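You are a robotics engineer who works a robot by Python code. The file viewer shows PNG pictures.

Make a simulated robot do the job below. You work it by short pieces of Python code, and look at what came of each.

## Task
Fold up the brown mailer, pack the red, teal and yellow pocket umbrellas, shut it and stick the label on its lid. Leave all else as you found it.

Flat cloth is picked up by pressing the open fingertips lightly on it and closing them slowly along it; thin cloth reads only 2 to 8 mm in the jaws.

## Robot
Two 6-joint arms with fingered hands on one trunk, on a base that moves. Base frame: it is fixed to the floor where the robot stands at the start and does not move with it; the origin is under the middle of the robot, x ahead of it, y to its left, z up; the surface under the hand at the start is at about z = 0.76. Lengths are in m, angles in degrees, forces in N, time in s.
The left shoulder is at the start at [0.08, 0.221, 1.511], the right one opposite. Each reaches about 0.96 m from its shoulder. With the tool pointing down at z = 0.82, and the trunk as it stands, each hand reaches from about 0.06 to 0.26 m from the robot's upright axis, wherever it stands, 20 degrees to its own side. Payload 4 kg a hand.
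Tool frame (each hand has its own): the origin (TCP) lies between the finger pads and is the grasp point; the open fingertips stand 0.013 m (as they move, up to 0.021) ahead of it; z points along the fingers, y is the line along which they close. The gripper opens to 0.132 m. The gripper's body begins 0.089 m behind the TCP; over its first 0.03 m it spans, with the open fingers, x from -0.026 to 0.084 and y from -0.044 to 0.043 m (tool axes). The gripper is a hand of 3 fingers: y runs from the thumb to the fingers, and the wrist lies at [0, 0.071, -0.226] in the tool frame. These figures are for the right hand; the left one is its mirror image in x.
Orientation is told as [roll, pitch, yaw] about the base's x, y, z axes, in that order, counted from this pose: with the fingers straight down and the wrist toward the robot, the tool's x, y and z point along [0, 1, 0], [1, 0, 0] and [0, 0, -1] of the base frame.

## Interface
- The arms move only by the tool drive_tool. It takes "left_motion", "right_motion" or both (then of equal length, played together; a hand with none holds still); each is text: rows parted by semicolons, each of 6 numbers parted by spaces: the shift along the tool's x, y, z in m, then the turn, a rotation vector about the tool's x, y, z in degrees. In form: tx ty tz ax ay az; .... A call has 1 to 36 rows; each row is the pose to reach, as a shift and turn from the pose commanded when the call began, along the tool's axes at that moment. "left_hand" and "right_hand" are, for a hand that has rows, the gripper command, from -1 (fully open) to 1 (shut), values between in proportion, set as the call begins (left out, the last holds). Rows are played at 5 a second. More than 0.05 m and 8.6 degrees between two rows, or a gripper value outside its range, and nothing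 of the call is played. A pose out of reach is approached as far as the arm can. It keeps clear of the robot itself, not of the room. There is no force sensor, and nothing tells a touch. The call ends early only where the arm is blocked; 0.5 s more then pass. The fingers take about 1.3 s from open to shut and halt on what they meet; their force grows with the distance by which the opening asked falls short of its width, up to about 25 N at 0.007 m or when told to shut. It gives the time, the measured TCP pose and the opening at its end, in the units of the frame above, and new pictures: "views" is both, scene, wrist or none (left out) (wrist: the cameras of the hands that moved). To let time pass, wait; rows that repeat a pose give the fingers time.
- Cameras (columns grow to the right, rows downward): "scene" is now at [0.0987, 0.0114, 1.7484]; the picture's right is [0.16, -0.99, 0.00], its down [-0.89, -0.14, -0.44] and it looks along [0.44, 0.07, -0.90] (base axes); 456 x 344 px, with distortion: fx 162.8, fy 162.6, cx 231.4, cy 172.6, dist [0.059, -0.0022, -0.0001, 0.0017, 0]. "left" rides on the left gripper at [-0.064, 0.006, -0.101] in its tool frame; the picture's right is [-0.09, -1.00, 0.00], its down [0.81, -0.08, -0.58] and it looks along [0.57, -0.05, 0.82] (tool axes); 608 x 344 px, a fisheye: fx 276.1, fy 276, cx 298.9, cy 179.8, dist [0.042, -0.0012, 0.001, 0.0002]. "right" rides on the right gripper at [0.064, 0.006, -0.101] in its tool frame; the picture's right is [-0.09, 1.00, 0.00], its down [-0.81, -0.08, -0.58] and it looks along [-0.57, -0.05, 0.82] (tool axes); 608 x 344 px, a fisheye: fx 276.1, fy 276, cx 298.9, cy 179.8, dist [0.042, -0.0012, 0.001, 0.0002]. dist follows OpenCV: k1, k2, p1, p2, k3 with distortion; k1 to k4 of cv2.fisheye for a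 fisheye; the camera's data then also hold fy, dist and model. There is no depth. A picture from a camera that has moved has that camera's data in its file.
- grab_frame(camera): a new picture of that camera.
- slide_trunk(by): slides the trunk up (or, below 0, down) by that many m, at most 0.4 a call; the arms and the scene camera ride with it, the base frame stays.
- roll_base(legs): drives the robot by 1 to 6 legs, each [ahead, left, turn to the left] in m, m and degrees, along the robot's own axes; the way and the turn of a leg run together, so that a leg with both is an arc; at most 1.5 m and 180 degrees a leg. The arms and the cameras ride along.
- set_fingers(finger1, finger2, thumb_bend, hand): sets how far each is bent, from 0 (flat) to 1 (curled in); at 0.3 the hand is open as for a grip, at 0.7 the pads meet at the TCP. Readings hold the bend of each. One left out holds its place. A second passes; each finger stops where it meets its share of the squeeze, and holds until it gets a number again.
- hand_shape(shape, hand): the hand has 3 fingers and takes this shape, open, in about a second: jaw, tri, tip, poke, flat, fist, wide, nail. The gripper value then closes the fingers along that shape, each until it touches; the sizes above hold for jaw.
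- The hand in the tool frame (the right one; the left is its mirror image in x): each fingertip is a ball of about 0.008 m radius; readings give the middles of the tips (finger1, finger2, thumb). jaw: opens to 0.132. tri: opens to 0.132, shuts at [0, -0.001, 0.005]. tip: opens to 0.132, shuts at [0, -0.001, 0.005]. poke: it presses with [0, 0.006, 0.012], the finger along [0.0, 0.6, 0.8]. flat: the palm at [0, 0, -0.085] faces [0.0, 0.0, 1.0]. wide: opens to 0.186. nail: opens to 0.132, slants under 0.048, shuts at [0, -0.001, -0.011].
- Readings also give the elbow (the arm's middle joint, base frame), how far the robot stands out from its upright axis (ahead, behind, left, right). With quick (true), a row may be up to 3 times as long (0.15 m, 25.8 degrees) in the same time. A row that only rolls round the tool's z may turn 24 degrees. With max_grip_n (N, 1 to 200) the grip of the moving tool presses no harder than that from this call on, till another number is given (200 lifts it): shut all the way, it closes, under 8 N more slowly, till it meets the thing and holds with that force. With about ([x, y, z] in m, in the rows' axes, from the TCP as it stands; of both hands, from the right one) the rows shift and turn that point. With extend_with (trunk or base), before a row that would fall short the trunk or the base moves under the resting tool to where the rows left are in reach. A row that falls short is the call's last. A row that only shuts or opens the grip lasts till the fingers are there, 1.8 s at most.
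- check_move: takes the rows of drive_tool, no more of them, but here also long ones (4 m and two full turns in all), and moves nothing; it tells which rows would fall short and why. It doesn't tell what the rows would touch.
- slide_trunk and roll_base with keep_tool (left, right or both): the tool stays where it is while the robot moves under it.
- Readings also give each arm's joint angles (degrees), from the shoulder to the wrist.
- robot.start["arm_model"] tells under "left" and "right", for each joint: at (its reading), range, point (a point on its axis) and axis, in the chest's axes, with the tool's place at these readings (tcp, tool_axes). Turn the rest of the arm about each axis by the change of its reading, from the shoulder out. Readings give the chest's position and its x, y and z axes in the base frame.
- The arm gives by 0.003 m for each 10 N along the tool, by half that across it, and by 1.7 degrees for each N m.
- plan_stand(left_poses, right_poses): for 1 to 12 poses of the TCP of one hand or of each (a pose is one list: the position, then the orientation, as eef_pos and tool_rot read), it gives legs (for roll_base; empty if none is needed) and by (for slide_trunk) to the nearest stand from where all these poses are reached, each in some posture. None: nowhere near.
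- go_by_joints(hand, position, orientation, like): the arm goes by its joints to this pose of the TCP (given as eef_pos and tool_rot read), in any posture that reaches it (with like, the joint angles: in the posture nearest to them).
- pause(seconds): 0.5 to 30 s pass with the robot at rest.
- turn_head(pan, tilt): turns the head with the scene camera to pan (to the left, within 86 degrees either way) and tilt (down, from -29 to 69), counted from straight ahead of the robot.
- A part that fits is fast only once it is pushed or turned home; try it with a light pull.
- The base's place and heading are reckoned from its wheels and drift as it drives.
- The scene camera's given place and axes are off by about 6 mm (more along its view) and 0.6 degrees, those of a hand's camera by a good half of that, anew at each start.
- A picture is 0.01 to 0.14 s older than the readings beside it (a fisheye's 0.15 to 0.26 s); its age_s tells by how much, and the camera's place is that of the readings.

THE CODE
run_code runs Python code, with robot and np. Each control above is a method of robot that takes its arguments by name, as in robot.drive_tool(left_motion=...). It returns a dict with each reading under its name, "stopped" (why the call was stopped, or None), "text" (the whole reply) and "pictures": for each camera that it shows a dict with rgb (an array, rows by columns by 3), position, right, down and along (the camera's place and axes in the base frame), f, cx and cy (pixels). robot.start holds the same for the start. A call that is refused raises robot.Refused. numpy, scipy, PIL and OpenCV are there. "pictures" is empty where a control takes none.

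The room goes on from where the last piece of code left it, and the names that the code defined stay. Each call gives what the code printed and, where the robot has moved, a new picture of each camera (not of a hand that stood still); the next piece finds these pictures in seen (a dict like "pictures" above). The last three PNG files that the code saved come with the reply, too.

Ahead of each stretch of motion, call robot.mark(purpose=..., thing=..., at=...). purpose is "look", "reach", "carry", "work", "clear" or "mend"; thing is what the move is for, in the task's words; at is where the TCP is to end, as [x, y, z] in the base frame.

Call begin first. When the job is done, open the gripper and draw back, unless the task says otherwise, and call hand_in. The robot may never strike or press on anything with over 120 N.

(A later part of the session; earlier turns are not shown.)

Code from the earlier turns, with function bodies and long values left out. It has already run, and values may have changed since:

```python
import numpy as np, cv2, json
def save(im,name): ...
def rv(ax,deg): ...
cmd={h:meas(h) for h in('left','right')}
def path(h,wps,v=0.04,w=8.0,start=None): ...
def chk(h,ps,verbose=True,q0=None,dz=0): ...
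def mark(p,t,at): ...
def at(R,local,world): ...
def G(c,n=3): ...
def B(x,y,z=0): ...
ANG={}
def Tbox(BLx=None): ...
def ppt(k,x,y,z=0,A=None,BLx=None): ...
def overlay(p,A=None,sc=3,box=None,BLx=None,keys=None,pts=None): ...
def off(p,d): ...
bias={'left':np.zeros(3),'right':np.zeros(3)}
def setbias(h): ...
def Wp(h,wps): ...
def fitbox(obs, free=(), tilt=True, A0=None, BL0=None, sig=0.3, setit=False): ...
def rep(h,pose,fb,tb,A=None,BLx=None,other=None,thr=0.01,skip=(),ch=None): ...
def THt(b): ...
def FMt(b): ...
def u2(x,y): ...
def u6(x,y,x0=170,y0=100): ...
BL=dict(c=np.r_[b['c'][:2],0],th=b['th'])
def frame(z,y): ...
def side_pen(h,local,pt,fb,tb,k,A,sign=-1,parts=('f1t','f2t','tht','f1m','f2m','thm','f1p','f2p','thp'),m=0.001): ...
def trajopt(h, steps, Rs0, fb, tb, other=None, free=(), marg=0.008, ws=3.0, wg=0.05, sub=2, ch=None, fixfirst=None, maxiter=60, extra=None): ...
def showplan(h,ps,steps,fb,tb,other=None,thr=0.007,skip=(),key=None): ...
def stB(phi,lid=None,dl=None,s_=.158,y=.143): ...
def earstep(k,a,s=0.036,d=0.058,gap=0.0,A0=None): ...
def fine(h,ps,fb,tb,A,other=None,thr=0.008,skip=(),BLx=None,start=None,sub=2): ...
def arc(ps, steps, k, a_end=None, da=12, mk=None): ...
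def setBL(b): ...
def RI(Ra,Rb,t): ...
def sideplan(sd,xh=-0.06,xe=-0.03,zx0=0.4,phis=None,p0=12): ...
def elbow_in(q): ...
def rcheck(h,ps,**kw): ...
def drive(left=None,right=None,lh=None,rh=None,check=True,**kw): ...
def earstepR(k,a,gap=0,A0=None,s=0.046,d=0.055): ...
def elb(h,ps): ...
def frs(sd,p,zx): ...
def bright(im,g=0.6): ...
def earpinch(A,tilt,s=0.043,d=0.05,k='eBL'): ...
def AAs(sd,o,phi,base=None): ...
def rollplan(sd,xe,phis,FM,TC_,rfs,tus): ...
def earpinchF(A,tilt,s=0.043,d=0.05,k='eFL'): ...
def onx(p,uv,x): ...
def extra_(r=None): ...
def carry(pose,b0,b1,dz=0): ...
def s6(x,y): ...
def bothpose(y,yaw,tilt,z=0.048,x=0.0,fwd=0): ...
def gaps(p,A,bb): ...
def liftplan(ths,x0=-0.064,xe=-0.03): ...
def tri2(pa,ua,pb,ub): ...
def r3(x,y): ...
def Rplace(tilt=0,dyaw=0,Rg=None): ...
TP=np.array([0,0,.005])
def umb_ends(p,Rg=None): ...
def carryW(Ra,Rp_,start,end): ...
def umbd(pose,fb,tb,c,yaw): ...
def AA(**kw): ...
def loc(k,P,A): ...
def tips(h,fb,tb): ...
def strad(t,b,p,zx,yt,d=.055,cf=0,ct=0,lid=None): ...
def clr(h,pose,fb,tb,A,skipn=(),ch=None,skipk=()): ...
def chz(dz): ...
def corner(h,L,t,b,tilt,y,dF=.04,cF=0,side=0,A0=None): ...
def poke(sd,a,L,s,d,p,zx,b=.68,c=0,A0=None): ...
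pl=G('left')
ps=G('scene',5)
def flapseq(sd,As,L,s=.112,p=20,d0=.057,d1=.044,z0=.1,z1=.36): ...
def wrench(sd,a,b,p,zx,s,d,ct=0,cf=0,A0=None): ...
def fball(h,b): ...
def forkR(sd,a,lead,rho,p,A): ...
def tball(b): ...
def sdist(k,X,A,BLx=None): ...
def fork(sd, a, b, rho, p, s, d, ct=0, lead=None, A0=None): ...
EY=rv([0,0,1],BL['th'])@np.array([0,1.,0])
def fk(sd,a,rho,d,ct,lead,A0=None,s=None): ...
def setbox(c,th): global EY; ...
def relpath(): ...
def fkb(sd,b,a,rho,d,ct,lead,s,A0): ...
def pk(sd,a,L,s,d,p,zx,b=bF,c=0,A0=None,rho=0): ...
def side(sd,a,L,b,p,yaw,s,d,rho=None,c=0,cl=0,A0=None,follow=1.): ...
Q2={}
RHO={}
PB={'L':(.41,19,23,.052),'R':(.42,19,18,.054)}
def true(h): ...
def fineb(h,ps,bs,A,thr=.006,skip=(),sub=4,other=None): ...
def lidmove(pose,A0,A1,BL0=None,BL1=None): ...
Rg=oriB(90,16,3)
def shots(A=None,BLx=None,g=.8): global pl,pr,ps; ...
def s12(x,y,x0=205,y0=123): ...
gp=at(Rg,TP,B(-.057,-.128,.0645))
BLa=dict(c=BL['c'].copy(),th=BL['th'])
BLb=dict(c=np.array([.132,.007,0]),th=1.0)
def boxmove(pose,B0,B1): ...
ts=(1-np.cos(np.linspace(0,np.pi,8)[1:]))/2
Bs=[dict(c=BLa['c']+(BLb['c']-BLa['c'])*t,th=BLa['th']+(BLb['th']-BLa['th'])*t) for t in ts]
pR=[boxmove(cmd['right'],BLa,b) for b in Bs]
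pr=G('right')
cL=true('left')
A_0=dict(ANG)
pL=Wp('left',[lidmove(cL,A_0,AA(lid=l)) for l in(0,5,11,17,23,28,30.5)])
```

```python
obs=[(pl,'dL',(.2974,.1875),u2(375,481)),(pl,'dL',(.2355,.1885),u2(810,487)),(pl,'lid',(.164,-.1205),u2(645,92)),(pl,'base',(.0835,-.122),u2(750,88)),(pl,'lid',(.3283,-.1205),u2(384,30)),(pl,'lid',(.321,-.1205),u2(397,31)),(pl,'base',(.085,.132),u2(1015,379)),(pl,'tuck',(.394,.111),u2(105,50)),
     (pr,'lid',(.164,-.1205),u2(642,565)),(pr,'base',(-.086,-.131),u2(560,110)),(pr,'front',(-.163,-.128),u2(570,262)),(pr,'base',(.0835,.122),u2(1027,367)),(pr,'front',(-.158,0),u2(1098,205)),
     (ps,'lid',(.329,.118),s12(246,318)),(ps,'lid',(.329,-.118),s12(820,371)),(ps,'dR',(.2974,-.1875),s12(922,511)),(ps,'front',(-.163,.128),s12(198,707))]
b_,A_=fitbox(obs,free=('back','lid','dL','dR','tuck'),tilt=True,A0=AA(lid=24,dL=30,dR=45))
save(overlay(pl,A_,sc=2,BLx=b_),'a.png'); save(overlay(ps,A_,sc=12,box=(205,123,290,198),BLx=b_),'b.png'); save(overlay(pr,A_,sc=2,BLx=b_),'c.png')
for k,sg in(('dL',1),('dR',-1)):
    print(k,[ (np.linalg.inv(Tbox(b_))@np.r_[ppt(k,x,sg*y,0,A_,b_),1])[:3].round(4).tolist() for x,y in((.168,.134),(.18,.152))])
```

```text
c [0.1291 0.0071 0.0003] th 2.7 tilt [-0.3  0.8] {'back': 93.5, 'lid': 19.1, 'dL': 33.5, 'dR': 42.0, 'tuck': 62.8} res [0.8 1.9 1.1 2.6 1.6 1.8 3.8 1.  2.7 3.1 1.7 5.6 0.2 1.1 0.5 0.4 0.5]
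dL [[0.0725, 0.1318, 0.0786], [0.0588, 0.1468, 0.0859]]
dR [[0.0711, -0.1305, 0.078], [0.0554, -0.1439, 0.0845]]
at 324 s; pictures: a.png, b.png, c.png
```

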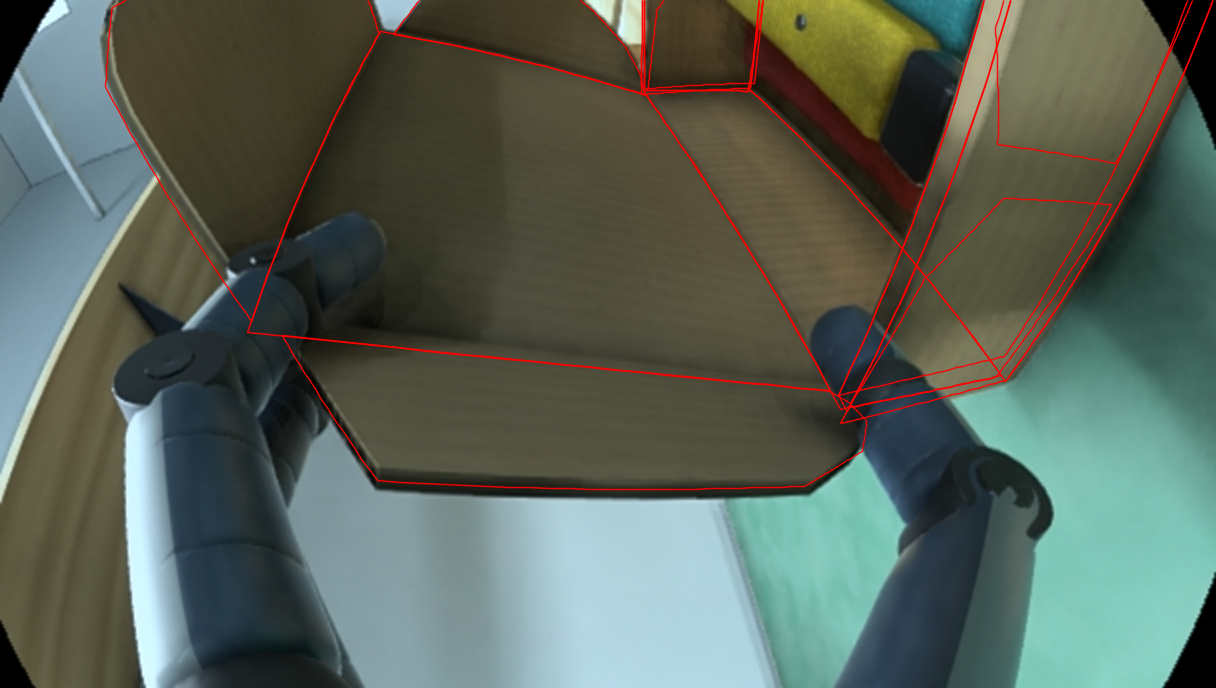

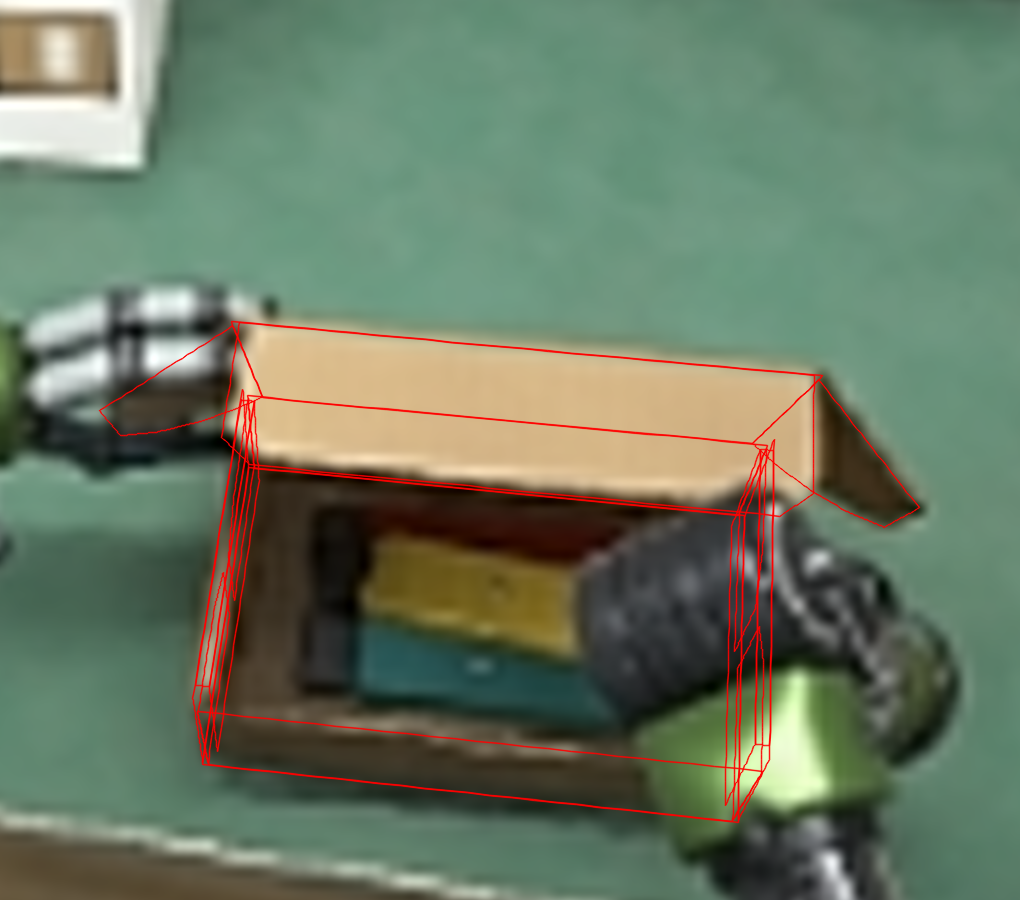

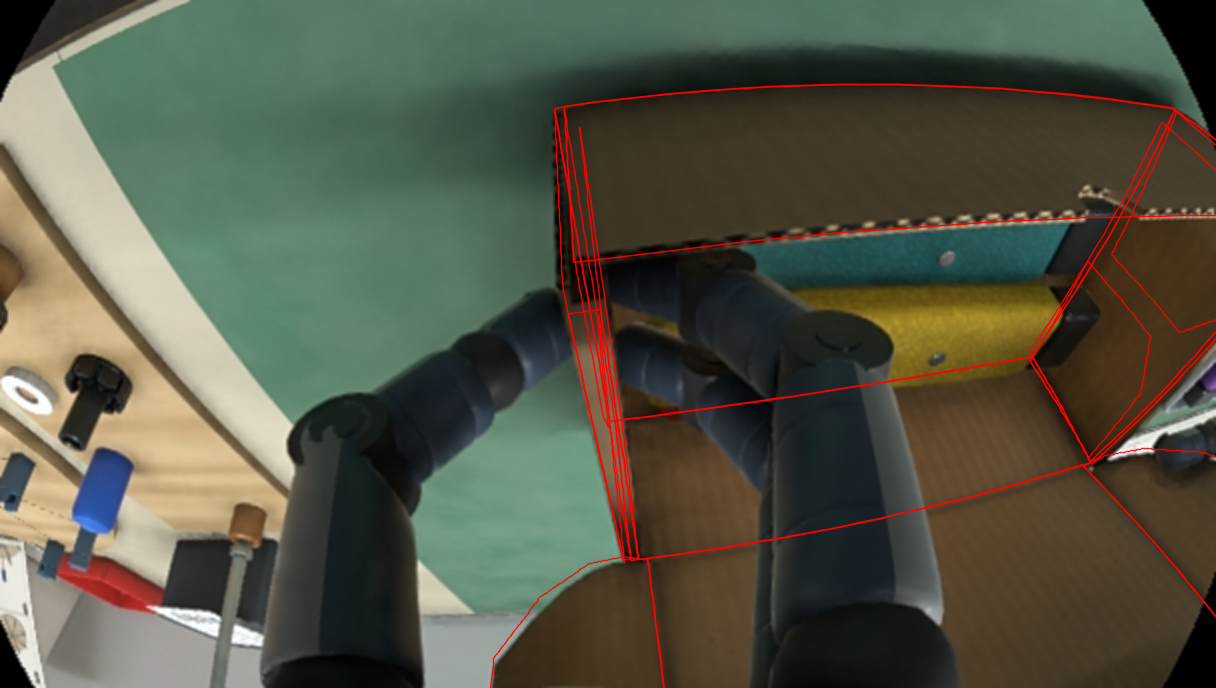

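```python
setbox([.1305,.007],2.5); ex=rv([0,0,1],BL['th'])@np.array([1.,0,0]); ANG.update(back=88.5,lid=2,dL=54,dR=49,tuck=62); AB=AA(back=90)
bias['left']=np.array([.0005,0,.0015]); Lnow=0.5
def Bplan(sd,L1):
    b,p,y,s=PB[sd]; _,_,rho,X,_=side(sd,99,L1,b,p,y,s,.036,A0=AB); RHO[sd]=rho; return rho,X
PB={'L':(.41,19,22,.052),'R':(.41,19,22,.052)}
print(Bplan('L',0),Bplan('R',0))
b,p,y,s=PB['L']; st=side('L',54,Lnow,b,p,y,s,.042,RHO['L'],c=.004)[0]
cL=true('left'); A_1=AA(back=88.5,lid=30.5)
e1=lidmove(cL,A_1,AA(lid=18)); e2=lidmove(cL,A_1,AA(lid=8))
e3=(e2[0]+EY*.03-ex*.012+np.array([0,0,.004]),e2[1]); e4=(e2[0]+EY*.062-ex*.012+np.array([0,0,.002]),e2[1])
e5=(st[0]+EY*.034,st[1])
pL=path('left',Wp('left',[e1,e2,e3,e4,e5,st+(.018,)]),v=.032,w=7); print(len(pL)); chk('left',pL)
fineb('left',pL,.41,lambda t:AA(lid=max(2,30.5-5.6*t) if t<4 else max(2,8-6*(t-4))),thr=.008)
rcheck('left',pL);
```

```text
(28.172685758453664, array([ 0.32220353,  0.12295677, -0.01072378])) (28.172685758453646, array([ 0.32220353, -0.12295677, -0.01072378]))
13
left 13 rows; ik err 0.0000 min [  13.    7.   66.   35. -111.  -90.] max [ 20.  25.  86.  38. -90. -65.] end [  14.   23.   69.   38. -110.  -65.] maxstep 6.0
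   0 dL:f1m=-7 dL:f1t=-6 dL:f2t=5 dL:thm=-5 dL:tht=-8 lid:f1m=2 lid:f1t=-1 lid:f2t=5 [14, 7, 86, 38, -90, -90] 
   1 dL:f1m=-7 dL:f1t=-7 dL:f2t=7 dL:thm=-5 dL:tht=-7 lid:f1m=1 lid:f1t=-2 lid:f2t=7 tuck:f1m=7 tuck:f1t=7 [13, 11, 84, 37, -95, -86] 
   2 dL:f1m=-7 dL:f1t=-7 dL:f2t=6 dL:thm=-5 dL:tht=-7 lid:f1m=1 lid:f1t=-2 lid:f2t=6 tuck:f1m=7 tuck:f1t=8 [13, 14, 81, 37, -99, -82] 
   3 dL:f1m=-7 dL:f1t=-6 dL:f2m=8 dL:f2t=5 dL:thm=-5 dL:tht=-8 lid:f1m=3 lid:f1t=0 lid:f2m=8 lid:f2t=5 [13, 17, 78, 36, -103, -79] 
   4 dL:f1m=-5 dL:f1t=-4 dL:f2m=7 dL:f2t=-5 dL:thm=-2 dL:tht=-6 lid:f1t=7 lid:f2t=-5 [14, 16, 79, 36, -104, -80] 
   5 dL:f1m=4 dL:f1t=0 dL:f2t=-3 dL:tht=0 lid:f2t=8 [16, 16, 80, 36, -106, -82] 
   6 dL:f1t=-1 dL:f2t=7 [18, 16, 78, 36, -106, -84] 
   7 dL:f1t=5 [20, 17, 77, 35, -107, -85] 
   12 dL:tht=5 [14, 23, 69, 38, -110, -65] 
check: ['every row is in reach', 'left fingertips at the last pose, as now bent (base frame): [[0.82, 0.134, 0.991], [0.843, 0.133, 0.984], [0.783, 0.173, 0.891]]']
at 324 s; pictures: scene
```

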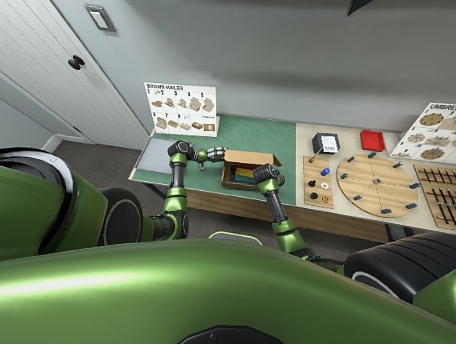

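```python
e4=(e2[0]+EY*.070-ex*.008+np.array([0,0,.003]),e2[1]); e5=(st[0]+EY*.04+np.array([0,0,.001]),st[1])
pL=path('left',Wp('left',[e1,e2,e3,e4,e5,st+(.02,)]),v=.034,w=7); print(len(pL)); chk('left',pL)
mark('reach','left dust flap and lid of the brown mailer',st[0])
drive(pL); setbias('left')
shots()
```

```text
13
left 13 rows; ik err 0.0000 min [  13.    7.   66.   35. -111.  -90.] max [ 21.  25.  86.  38. -90. -65.] end [  14.   23.   69.   38. -110.  -65.] maxstep 6.0
left P=[0.2135 0.1647 0.9408] dP=[-0.   1.6  3. ] dR=0.3 gap=0.0953 bend=[0.41, 0.41, 0.42] q=[  14.   23.   70.   38. -110.  -65.]
bias left [0.  1.7 1.1]
at 327 s; pictures: scene, left, a.png, b.png, c.png
```

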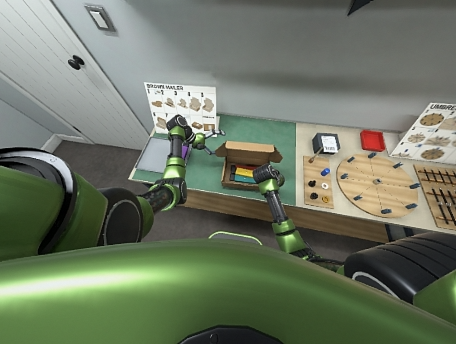

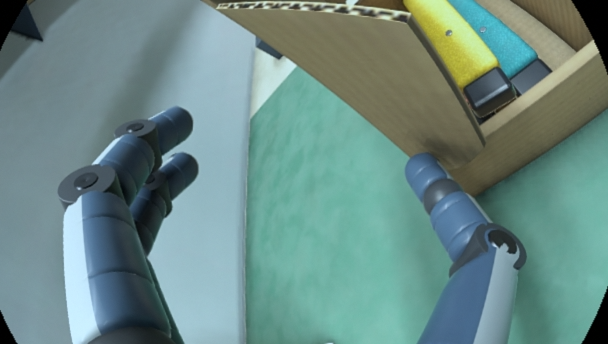

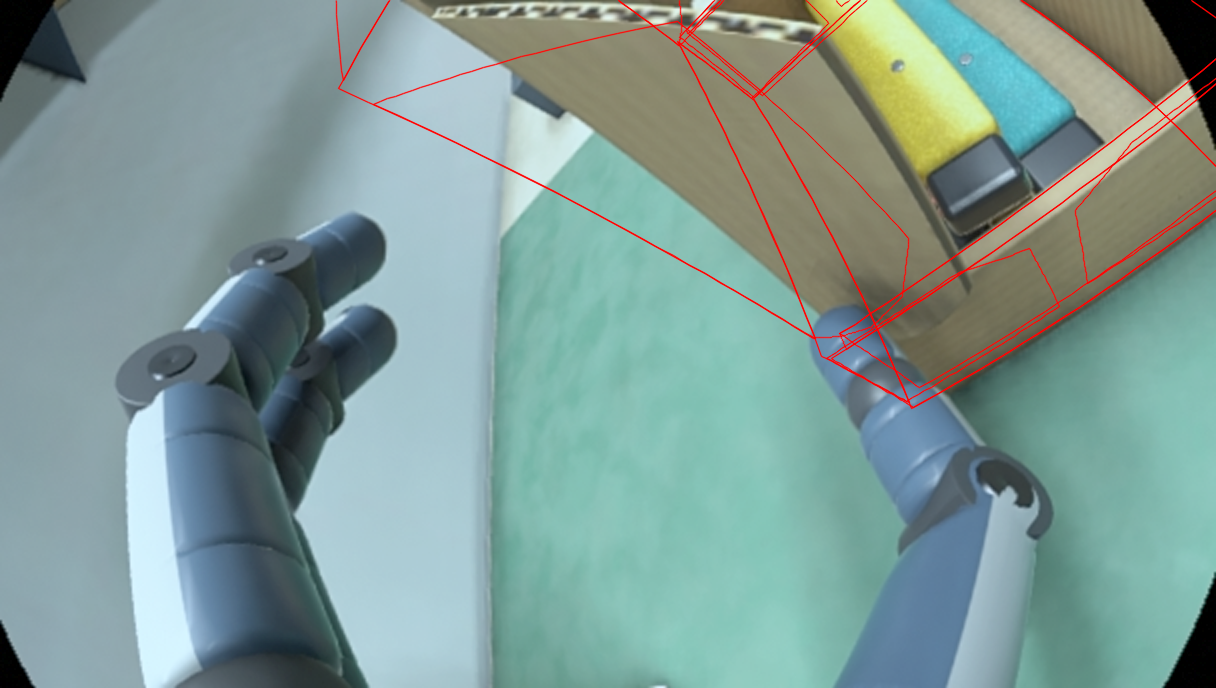

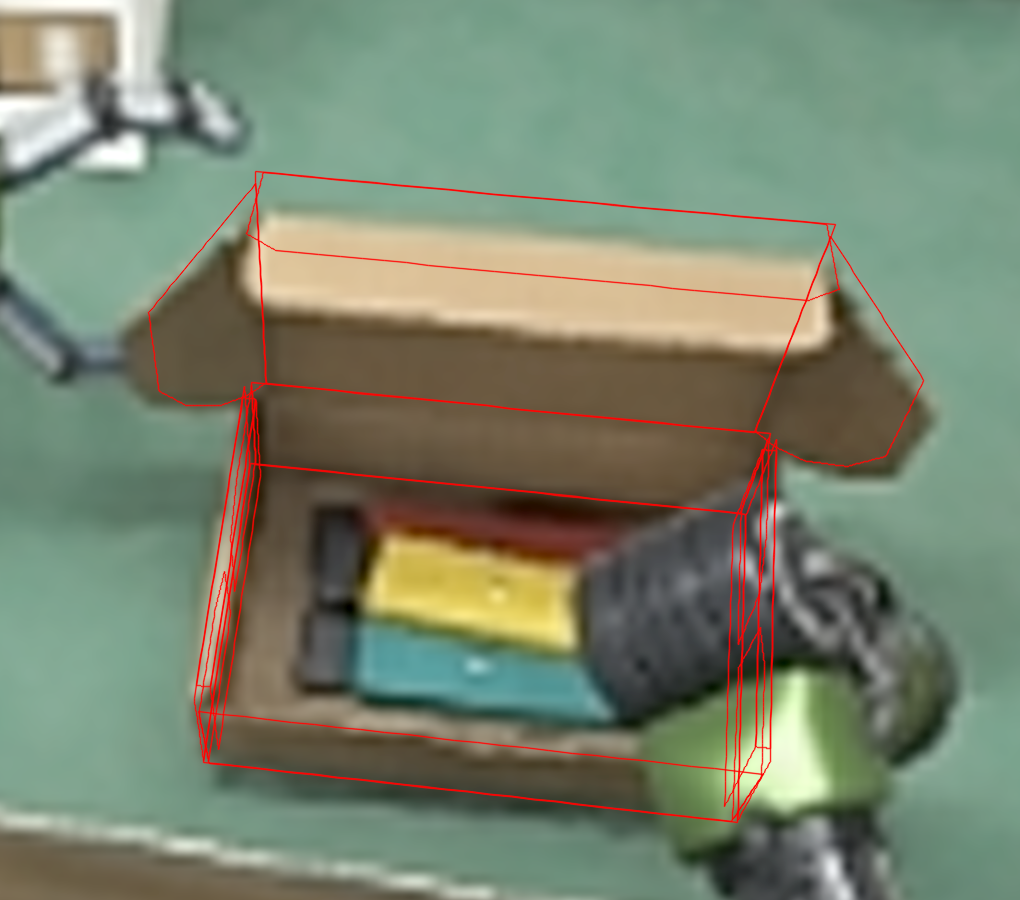

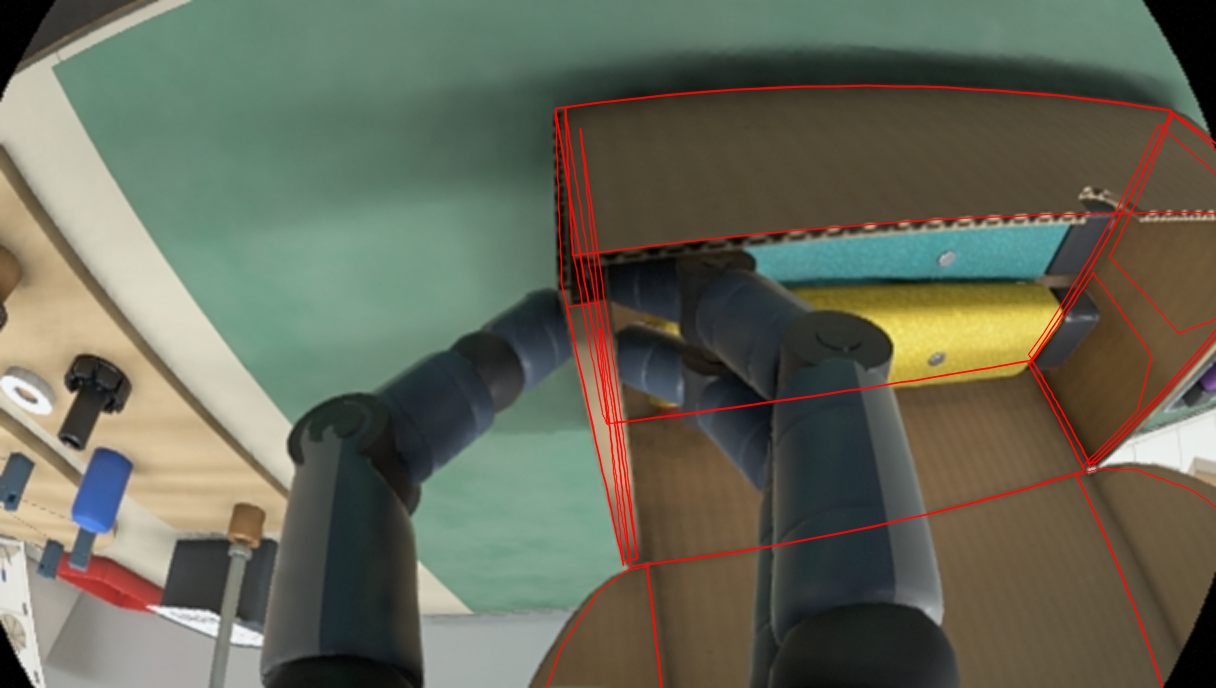

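```python
obs=[(pl,'dL',(.2974,.1875),u2(820,38)),(pl,'dL',(.2355,.1885),u2(970,290)),(pl,'lid',(.321,.1205),u2(437,14)),(pl,'base',(.085,.132),u2(935,403)),
     (pr,'lid',(.164,-.1205),u2(646,567)),(pr,'base',(-.086,-.131),u2(560,110)),(pr,'front',(-.163,-.128),u2(570,262)),(pr,'base',(.0835,.122),u2(1030,365)),(pr,'lid',(.164,.1205),u2(1088,470)),
     (ps,'lid',(.329,.118),s12(263,212)),(ps,'lid',(.329,-.118),s12(827,263)),(ps,'dR',(.2974,-.1875),s12(935,418)),(ps,'dL',(.2974,.1875),s12(122,340)),(ps,'front',(-.163,.128),s12(198,707)),(ps,'tuck',(.398,.108),s12(262,303)),(ps,'tuck',(.398,-.108),s12(812,353))]
b_,A_=fitbox(obs,free=('back','lid','dL','dR','tuck'),tilt=False,A0=AA(lid=9,dL=43,dR=43))
setbox(b_['c'],b_['th']); ANG.update({k:float(A_[k]) for k in('back','lid','dL','dR','tuck')}); ex=rv([0,0,1],BL['th'])@np.array([1.,0,0]); AB=dict(ANG)
Lnow=ANG['back']+ANG['lid']-90; print(Lnow,Bplan('L',Lnow),Bplan('R',Lnow))
setbias('right'); cR=true('right'); b,p,y,s=PB['R']; stR=side('R',ANG['dR'],Lnow,b,p,y,s,.043,RHO['R'],c=.005)[0]
w1=off(cR,[0,0,.04]); w2=at(frs('R',50,.3),TP,B(-.045,-.19,.135)); w3=(stR[0]-EY*.07-ex*.055+np.array([0,0,-.008]),rv(EY,4)@frs('R',22,.3)); w4=(stR[0]-EY*.055-ex*.008,RI(w3[1],stR[1],.85)); w5=(stR[0]-EY*.028,stR[1])
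pR=path('right',Wp('right',[w1+(.022,),w2,w3,w4,w5,stR+(.016,)]),v=.038,w=8.3); print(len(pR)); chk('right',pR); elb('right',pR)
fineb('right',pR,lambda t:.58 if t<2 else max(.41,.58-.055*(t-2)),ANG,thr=.014); rcheck('right',pR);
```

```text
c [0.1279 0.0077 0.0004] th 3.4 tilt [-0.1  0.5] {'back': 89.6, 'lid': 8.2, 'dL': 40.1, 'dR': 42.4, 'tuck': 56.4} res [1.8 2.5 2.2 5.2 2.9 3.7 0.8 5.7 2.2 1.8 0.6 0.7 0.9 1.4 1.3 0.3]
7.840508694190291 (28.172685758453632, array([ 0.32220353,  0.12295677, -0.01072378])) (28.172685758453632, array([ 0.32220353, -0.12295677, -0.01072378]))
bias right [-2.1  0.1  3. ]
17
right 17 rows; ik err 0.0000 min [ -24.   -6.   64.  -41. -107.  -96.] max [ 23.  26. 115.  37. -95. -68.] end [  15.   24.   66.   37. -106.  -75.] maxstep 9.0
[(0.086, -0.218), (0.088, -0.217), (0.079, -0.221), (0.074, -0.222), (0.074, -0.222), (0.078, -0.222), (0.087, -0.224), (0.115, -0.232), (0.142, -0.244), (0.168, -0.257), (0.193, -0.272), (0.216, -0.279), (0.238, -0.286), (0.261, -0.292), (0.266, -0.284), (0.263, -0.277), (0.26, -0.272)]
   0 front:f1m=8 front:f1t=10 [-25, -5, 106, -41, -102, -68] 
   8 dR:f2t=12 [18, 4, 101, 16, -99, -95] 
   9 dR:f2t=8 [21, 9, 94, 22, -101, -95] 
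   16 dR:thm=13 dR:tht=6 [15, 24, 68, 37, -107, -75] 
check: ['every row is in reach', 'right fingertips at the last pose, as now bent (base frame): [[0.674, -0.112, 0.951], [0.691, -0.127, 0.943], [0.673, -0.12, 0.928]]']
at 327 s; pictures: scene
```

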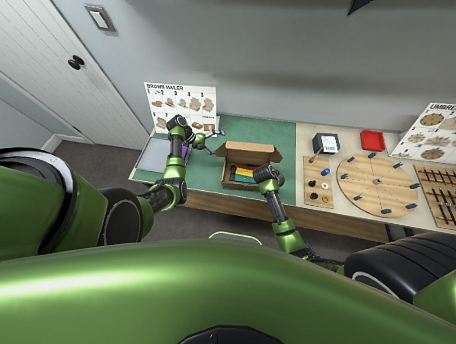

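```python
w2=at(frs('R',50,.3),TP,B(-.045,-.205,.14)); w3=(stR[0]-EY*.084-ex*.055+np.array([0,0,-.006]),rv(EY,4)@frs('R',22,.3)); w4=(stR[0]-EY*.062-ex*.006,RI(w3[1],stR[1],.85))
pR=path('right',Wp('right',[w1+(.022,),w2,w3,w4,w5,stR+(.016,)]),v=.04,w=8.3); print(len(pR)); chk('right',pR)
fineb('right',pR,.41,ANG,thr=.014)
```

```text
17
right 17 rows; ik err 0.0000 min [ -24.   -6.   64.  -41. -107.  -97.] max [ 25.  26. 115.  37. -95. -68.] end [  15.   24.   66.   37. -106.  -75.] maxstep 9.0
   0 front:f1m=10 front:f1t=11 [-25, -5, 106, -41, -102, -68] 
   16 dR:thm=13 dR:tht=6 [15, 24, 68, 37, -107, -75]
at 327 s; pictures: none, as the robot has not moved
```

```python
mark('reach','right dust flap and lid of the brown mailer',stR[0])
drive(None,[cmd['right']]+pR,rh=-.45)
for h in cmd: setbias(h)
shots()
```

```text
right P=[ 0.2203 -0.147   0.9384] dP=[-2.6 -1.5  1.6] dR=0.4 gap=0.0960 bend=[0.41, 0.41, 0.41] q=[  16.   24.   68.   37. -107.  -75.]
bias left [-0.   1.1  1.1]
bias right [-1.9 -0.9  3.7]
at 333 s; pictures: scene, right, a.png, b.png, c.png
```

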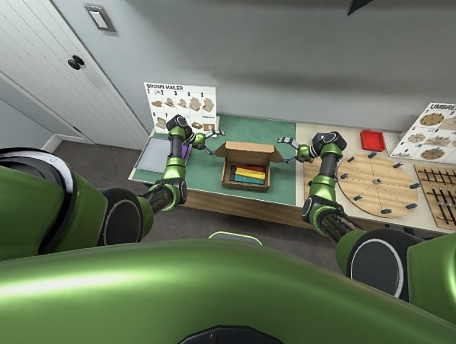

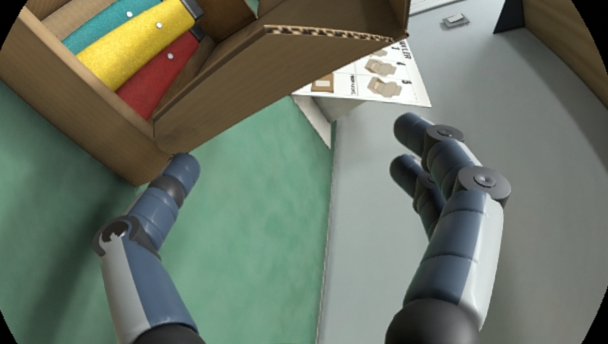

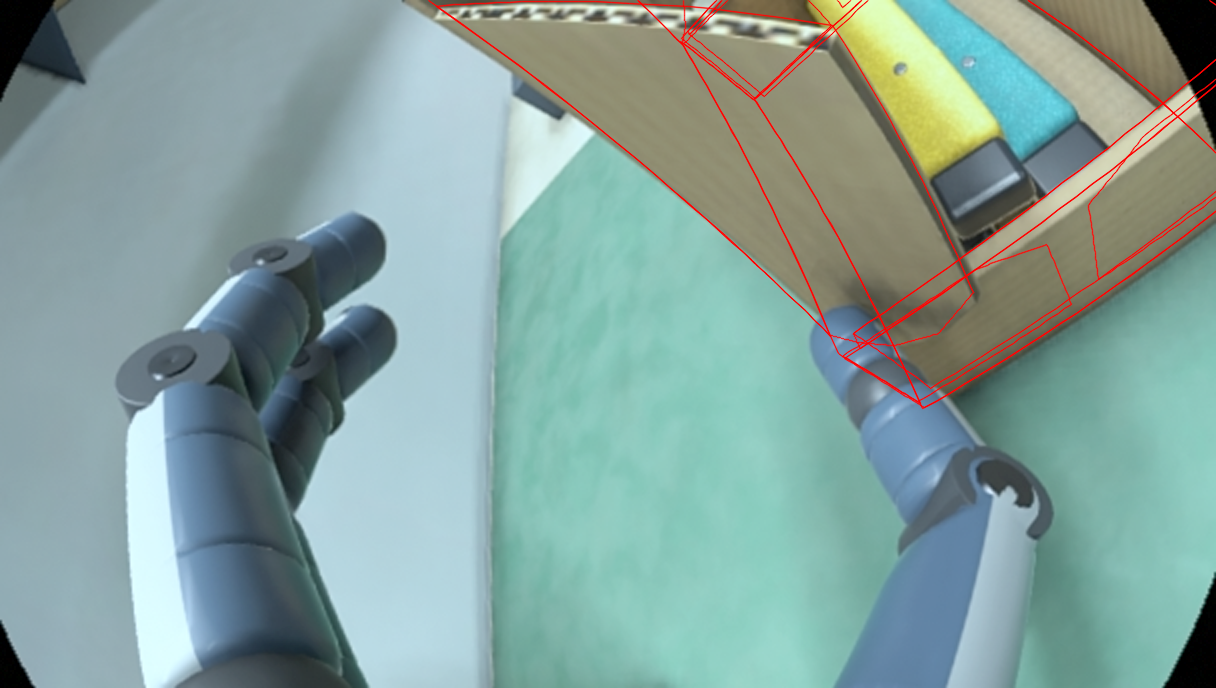

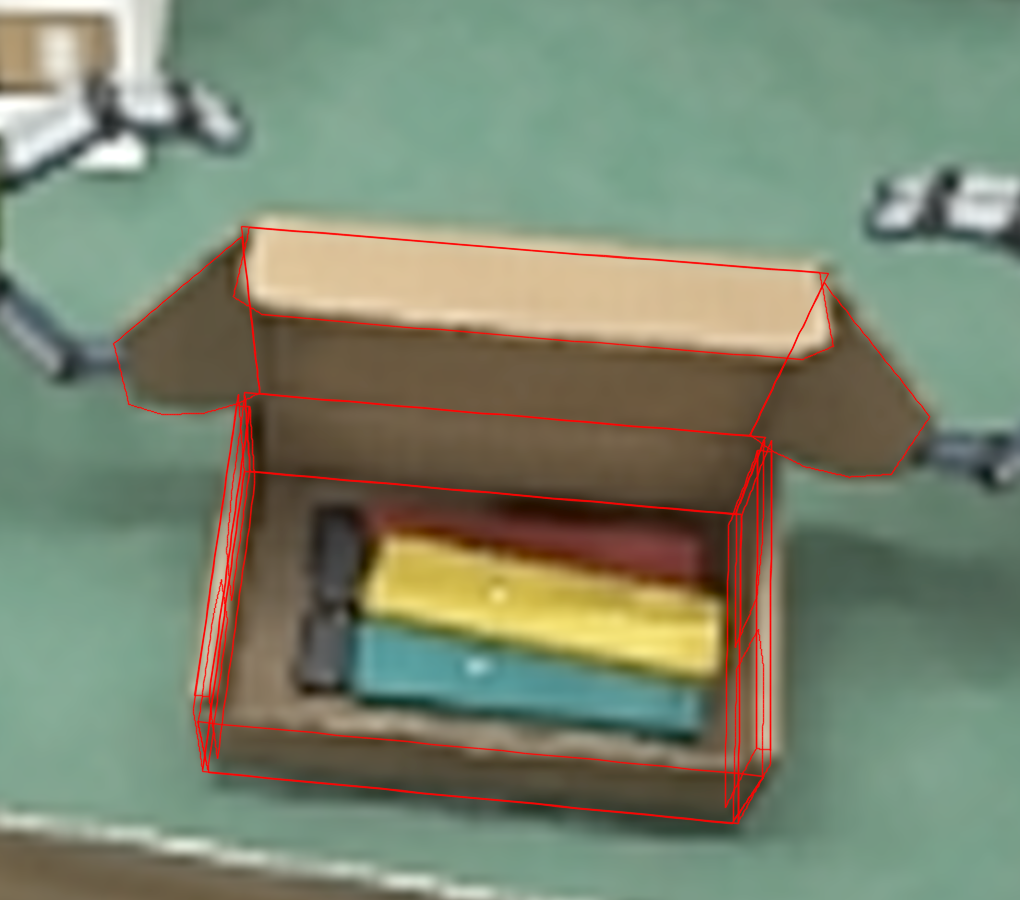

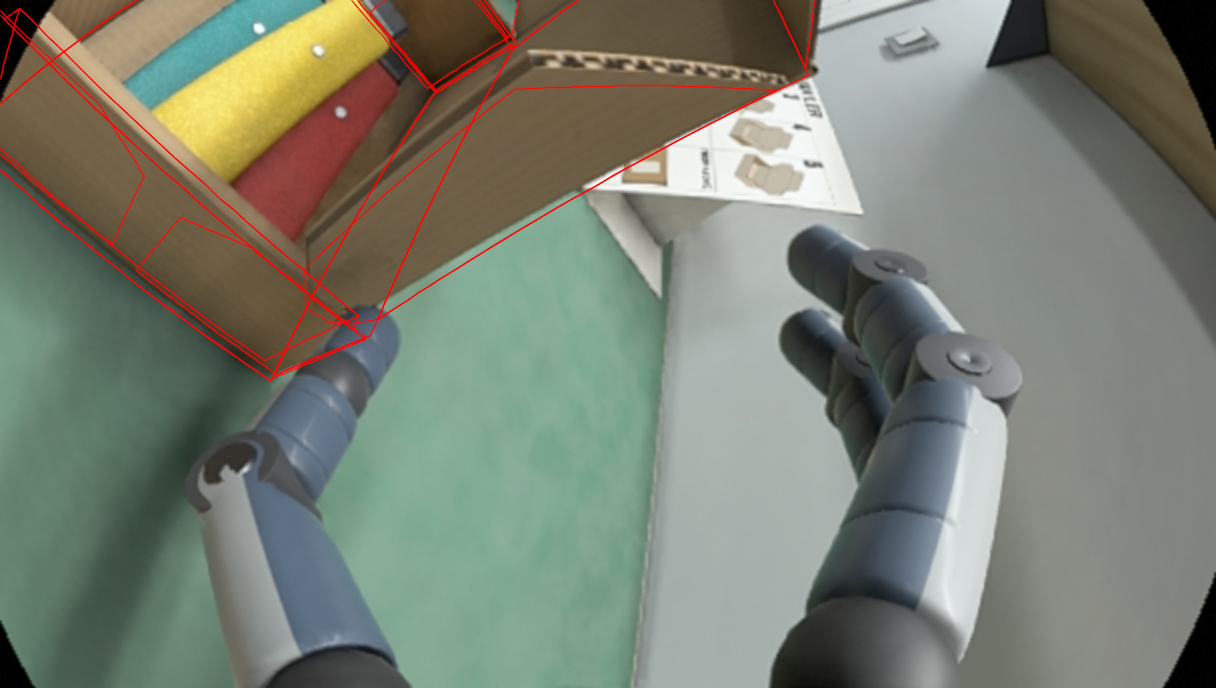

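```python
setbox([.1275,.008],3.1); ex=rv([0,0,1],BL['th'])@np.array([1.,0,0]); AB=AA(back=90)
for sd,h in(('L','left'),('R','right')):
    b,p,y,s=PB[sd]; W_=[]
    for a,L,d in((46,5 if sd=='L' else 7.5,.043),(57,7.5,.042),(69,8,.040),(80,8,.038),(91,8.3,.037),(100,9,.036)):
        W_.append(side(sd,a,L,b,p,y,s,d,RHO[sd],A0=AB)[0])
    Q2[h]=Wp(h,W_); chk(h,Q2[h])
mark('work','dust flaps of the brown mailer',Q2['right'][-1][0])
drive(Q2['left'],Q2['right']); ANG.update(back=90,lid=9,dL=100,dR=100)
for h in cmd: setbias(h)
shots()
```

```text
left 6 rows; ik err 0.0001 min [  12.   13.   75.   38. -108.  -68.] max [  15.   19.   82.   39. -104.  -66.] end [  12.   13.   82.   39. -104.  -66.] maxstep 5.0
right 6 rows; ik err 0.0001 min [  12.   18.   69.   37. -107.  -74.] max [  15.   23.   75.   38. -105.  -71.] end [  12.   18.   75.   38. -105.  -71.] maxstep 2.0
left P=[0.1845 0.1318 0.9369] dP=[1.  1.8 1.2] dR=0.5 gap=0.0978 bend=[0.41, 0.41, 0.4] q=[  12.   13.   84.   39. -104.  -66.]
right P=[ 0.1955 -0.1086  0.9362] dP=[-2.8 -1.3  3.1] dR=0.5 gap=0.0961 bend=[0.41, 0.41, 0.41] q=[  12.   17.   77.   38. -106.  -71.]
bias left [ 0.4 -0.5  0.3]
bias right [-2.2 -1.   3.1]
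at 335 s; pictures: scene, right, left, a.png, b.png, c.png
```

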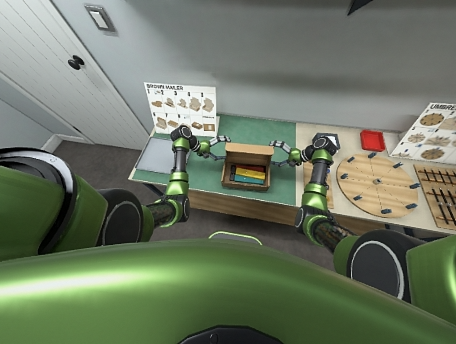

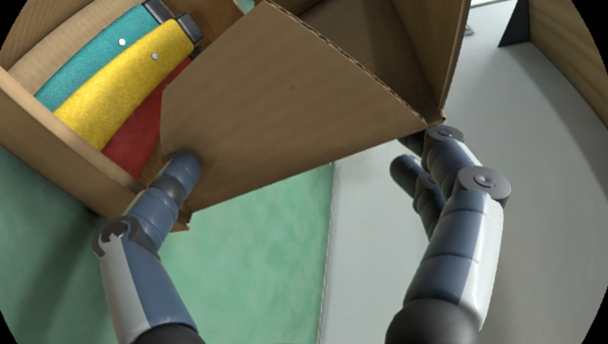

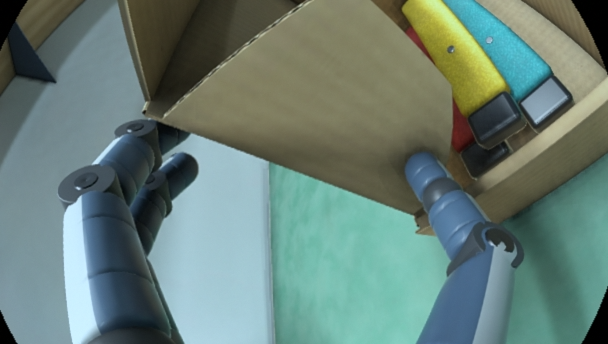

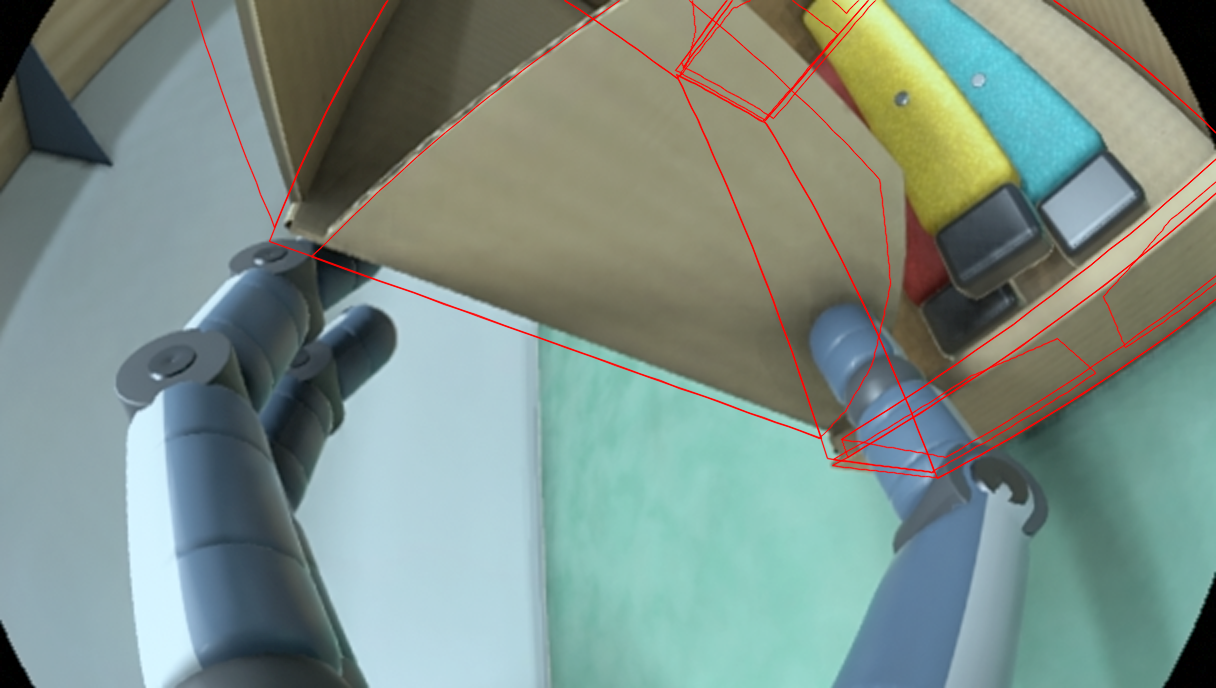

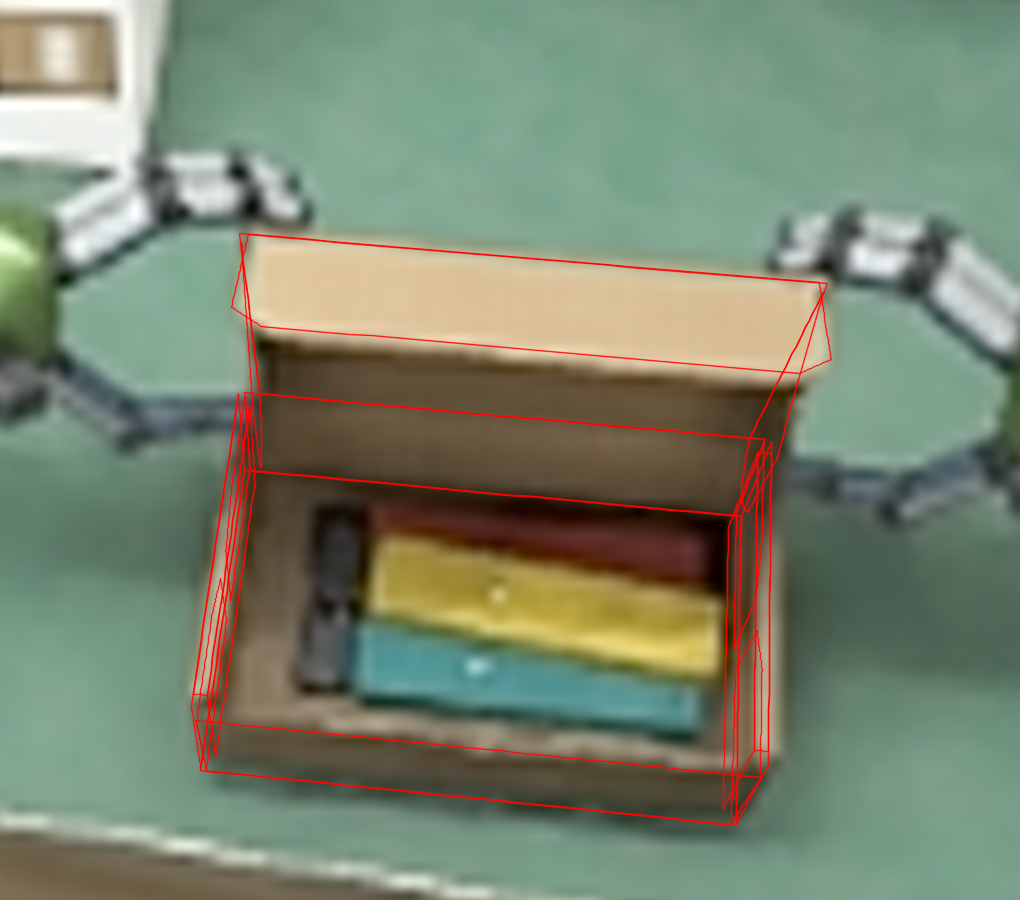

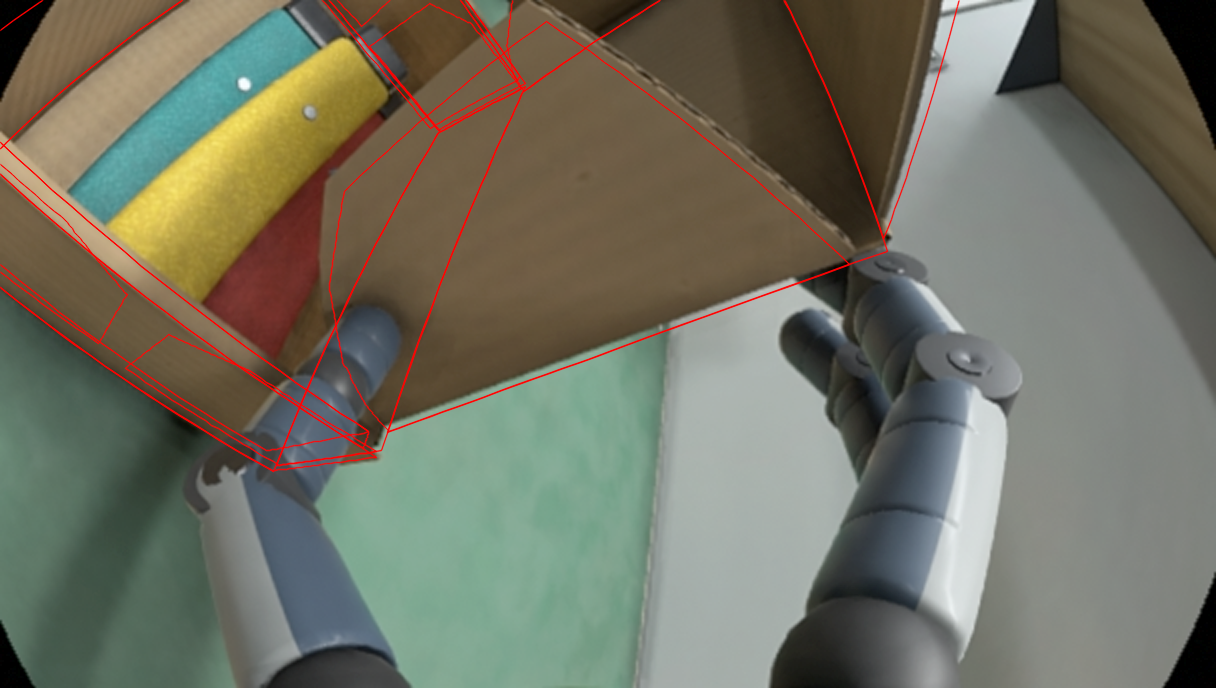

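```python
AB=AA(back=92.5)
for sd,h in(('L','left'),('R','right')):
    b,p,y,s=PB[sd]; W_=[]
    for a,L,ds in((100,12,.001),(100,17,.002),(100,22,.003),(99,27,.003),(99,32,.003),(98,37,.003)):
        W_.append(side(sd,a,L,b,p,y,s-ds,.036,RHO[sd],A0=AB)[0])
    Q2[h]=Wp(h,W_); chk(h,Q2[h])
mark('work','lid of the brown mailer',Q2['right'][-1][0])
drive(Q2['left'],Q2['right']); ANG.update(back=92.5,lid=34.5,dL=98,dR=98,tuck=61)
for h in cmd: setbias(h)
shots()
```

```text
left 6 rows; ik err 0.0000 min [  12.   -1.   85.   39. -102.  -89.] max [ 15.  11.  91.  44. -81. -68.] end [ 15.  -1.  91.  44. -81. -89.] maxstep 5.0
right 6 rows; ik err 0.0000 min [  12.    4.   78.   38. -103.  -94.] max [ 15.  16.  85.  44. -83. -73.] end [ 15.   4.  85.  44. -83. -94.] maxstep 5.0
left P=[0.1413 0.1323 0.9133] dP=[2.6 1.9 1.6] dR=0.2 gap=0.0968 bend=[0.41, 0.41, 0.4] q=[ 15.  -1.  92.  43. -81. -89.]
right P=[ 0.1505 -0.1133  0.9122] dP=[-3.9 -2.3  3.3] dR=0.5 gap=0.0983 bend=[0.41, 0.41, 0.4] q=[ 16.   3.  87.  44. -85. -93.]
bias left [1.2 0.2 0. ]
bias right [-1.2 -1.2  3.8]
at 337 s; pictures: scene, right, left, a.png, b.png, c.png
```

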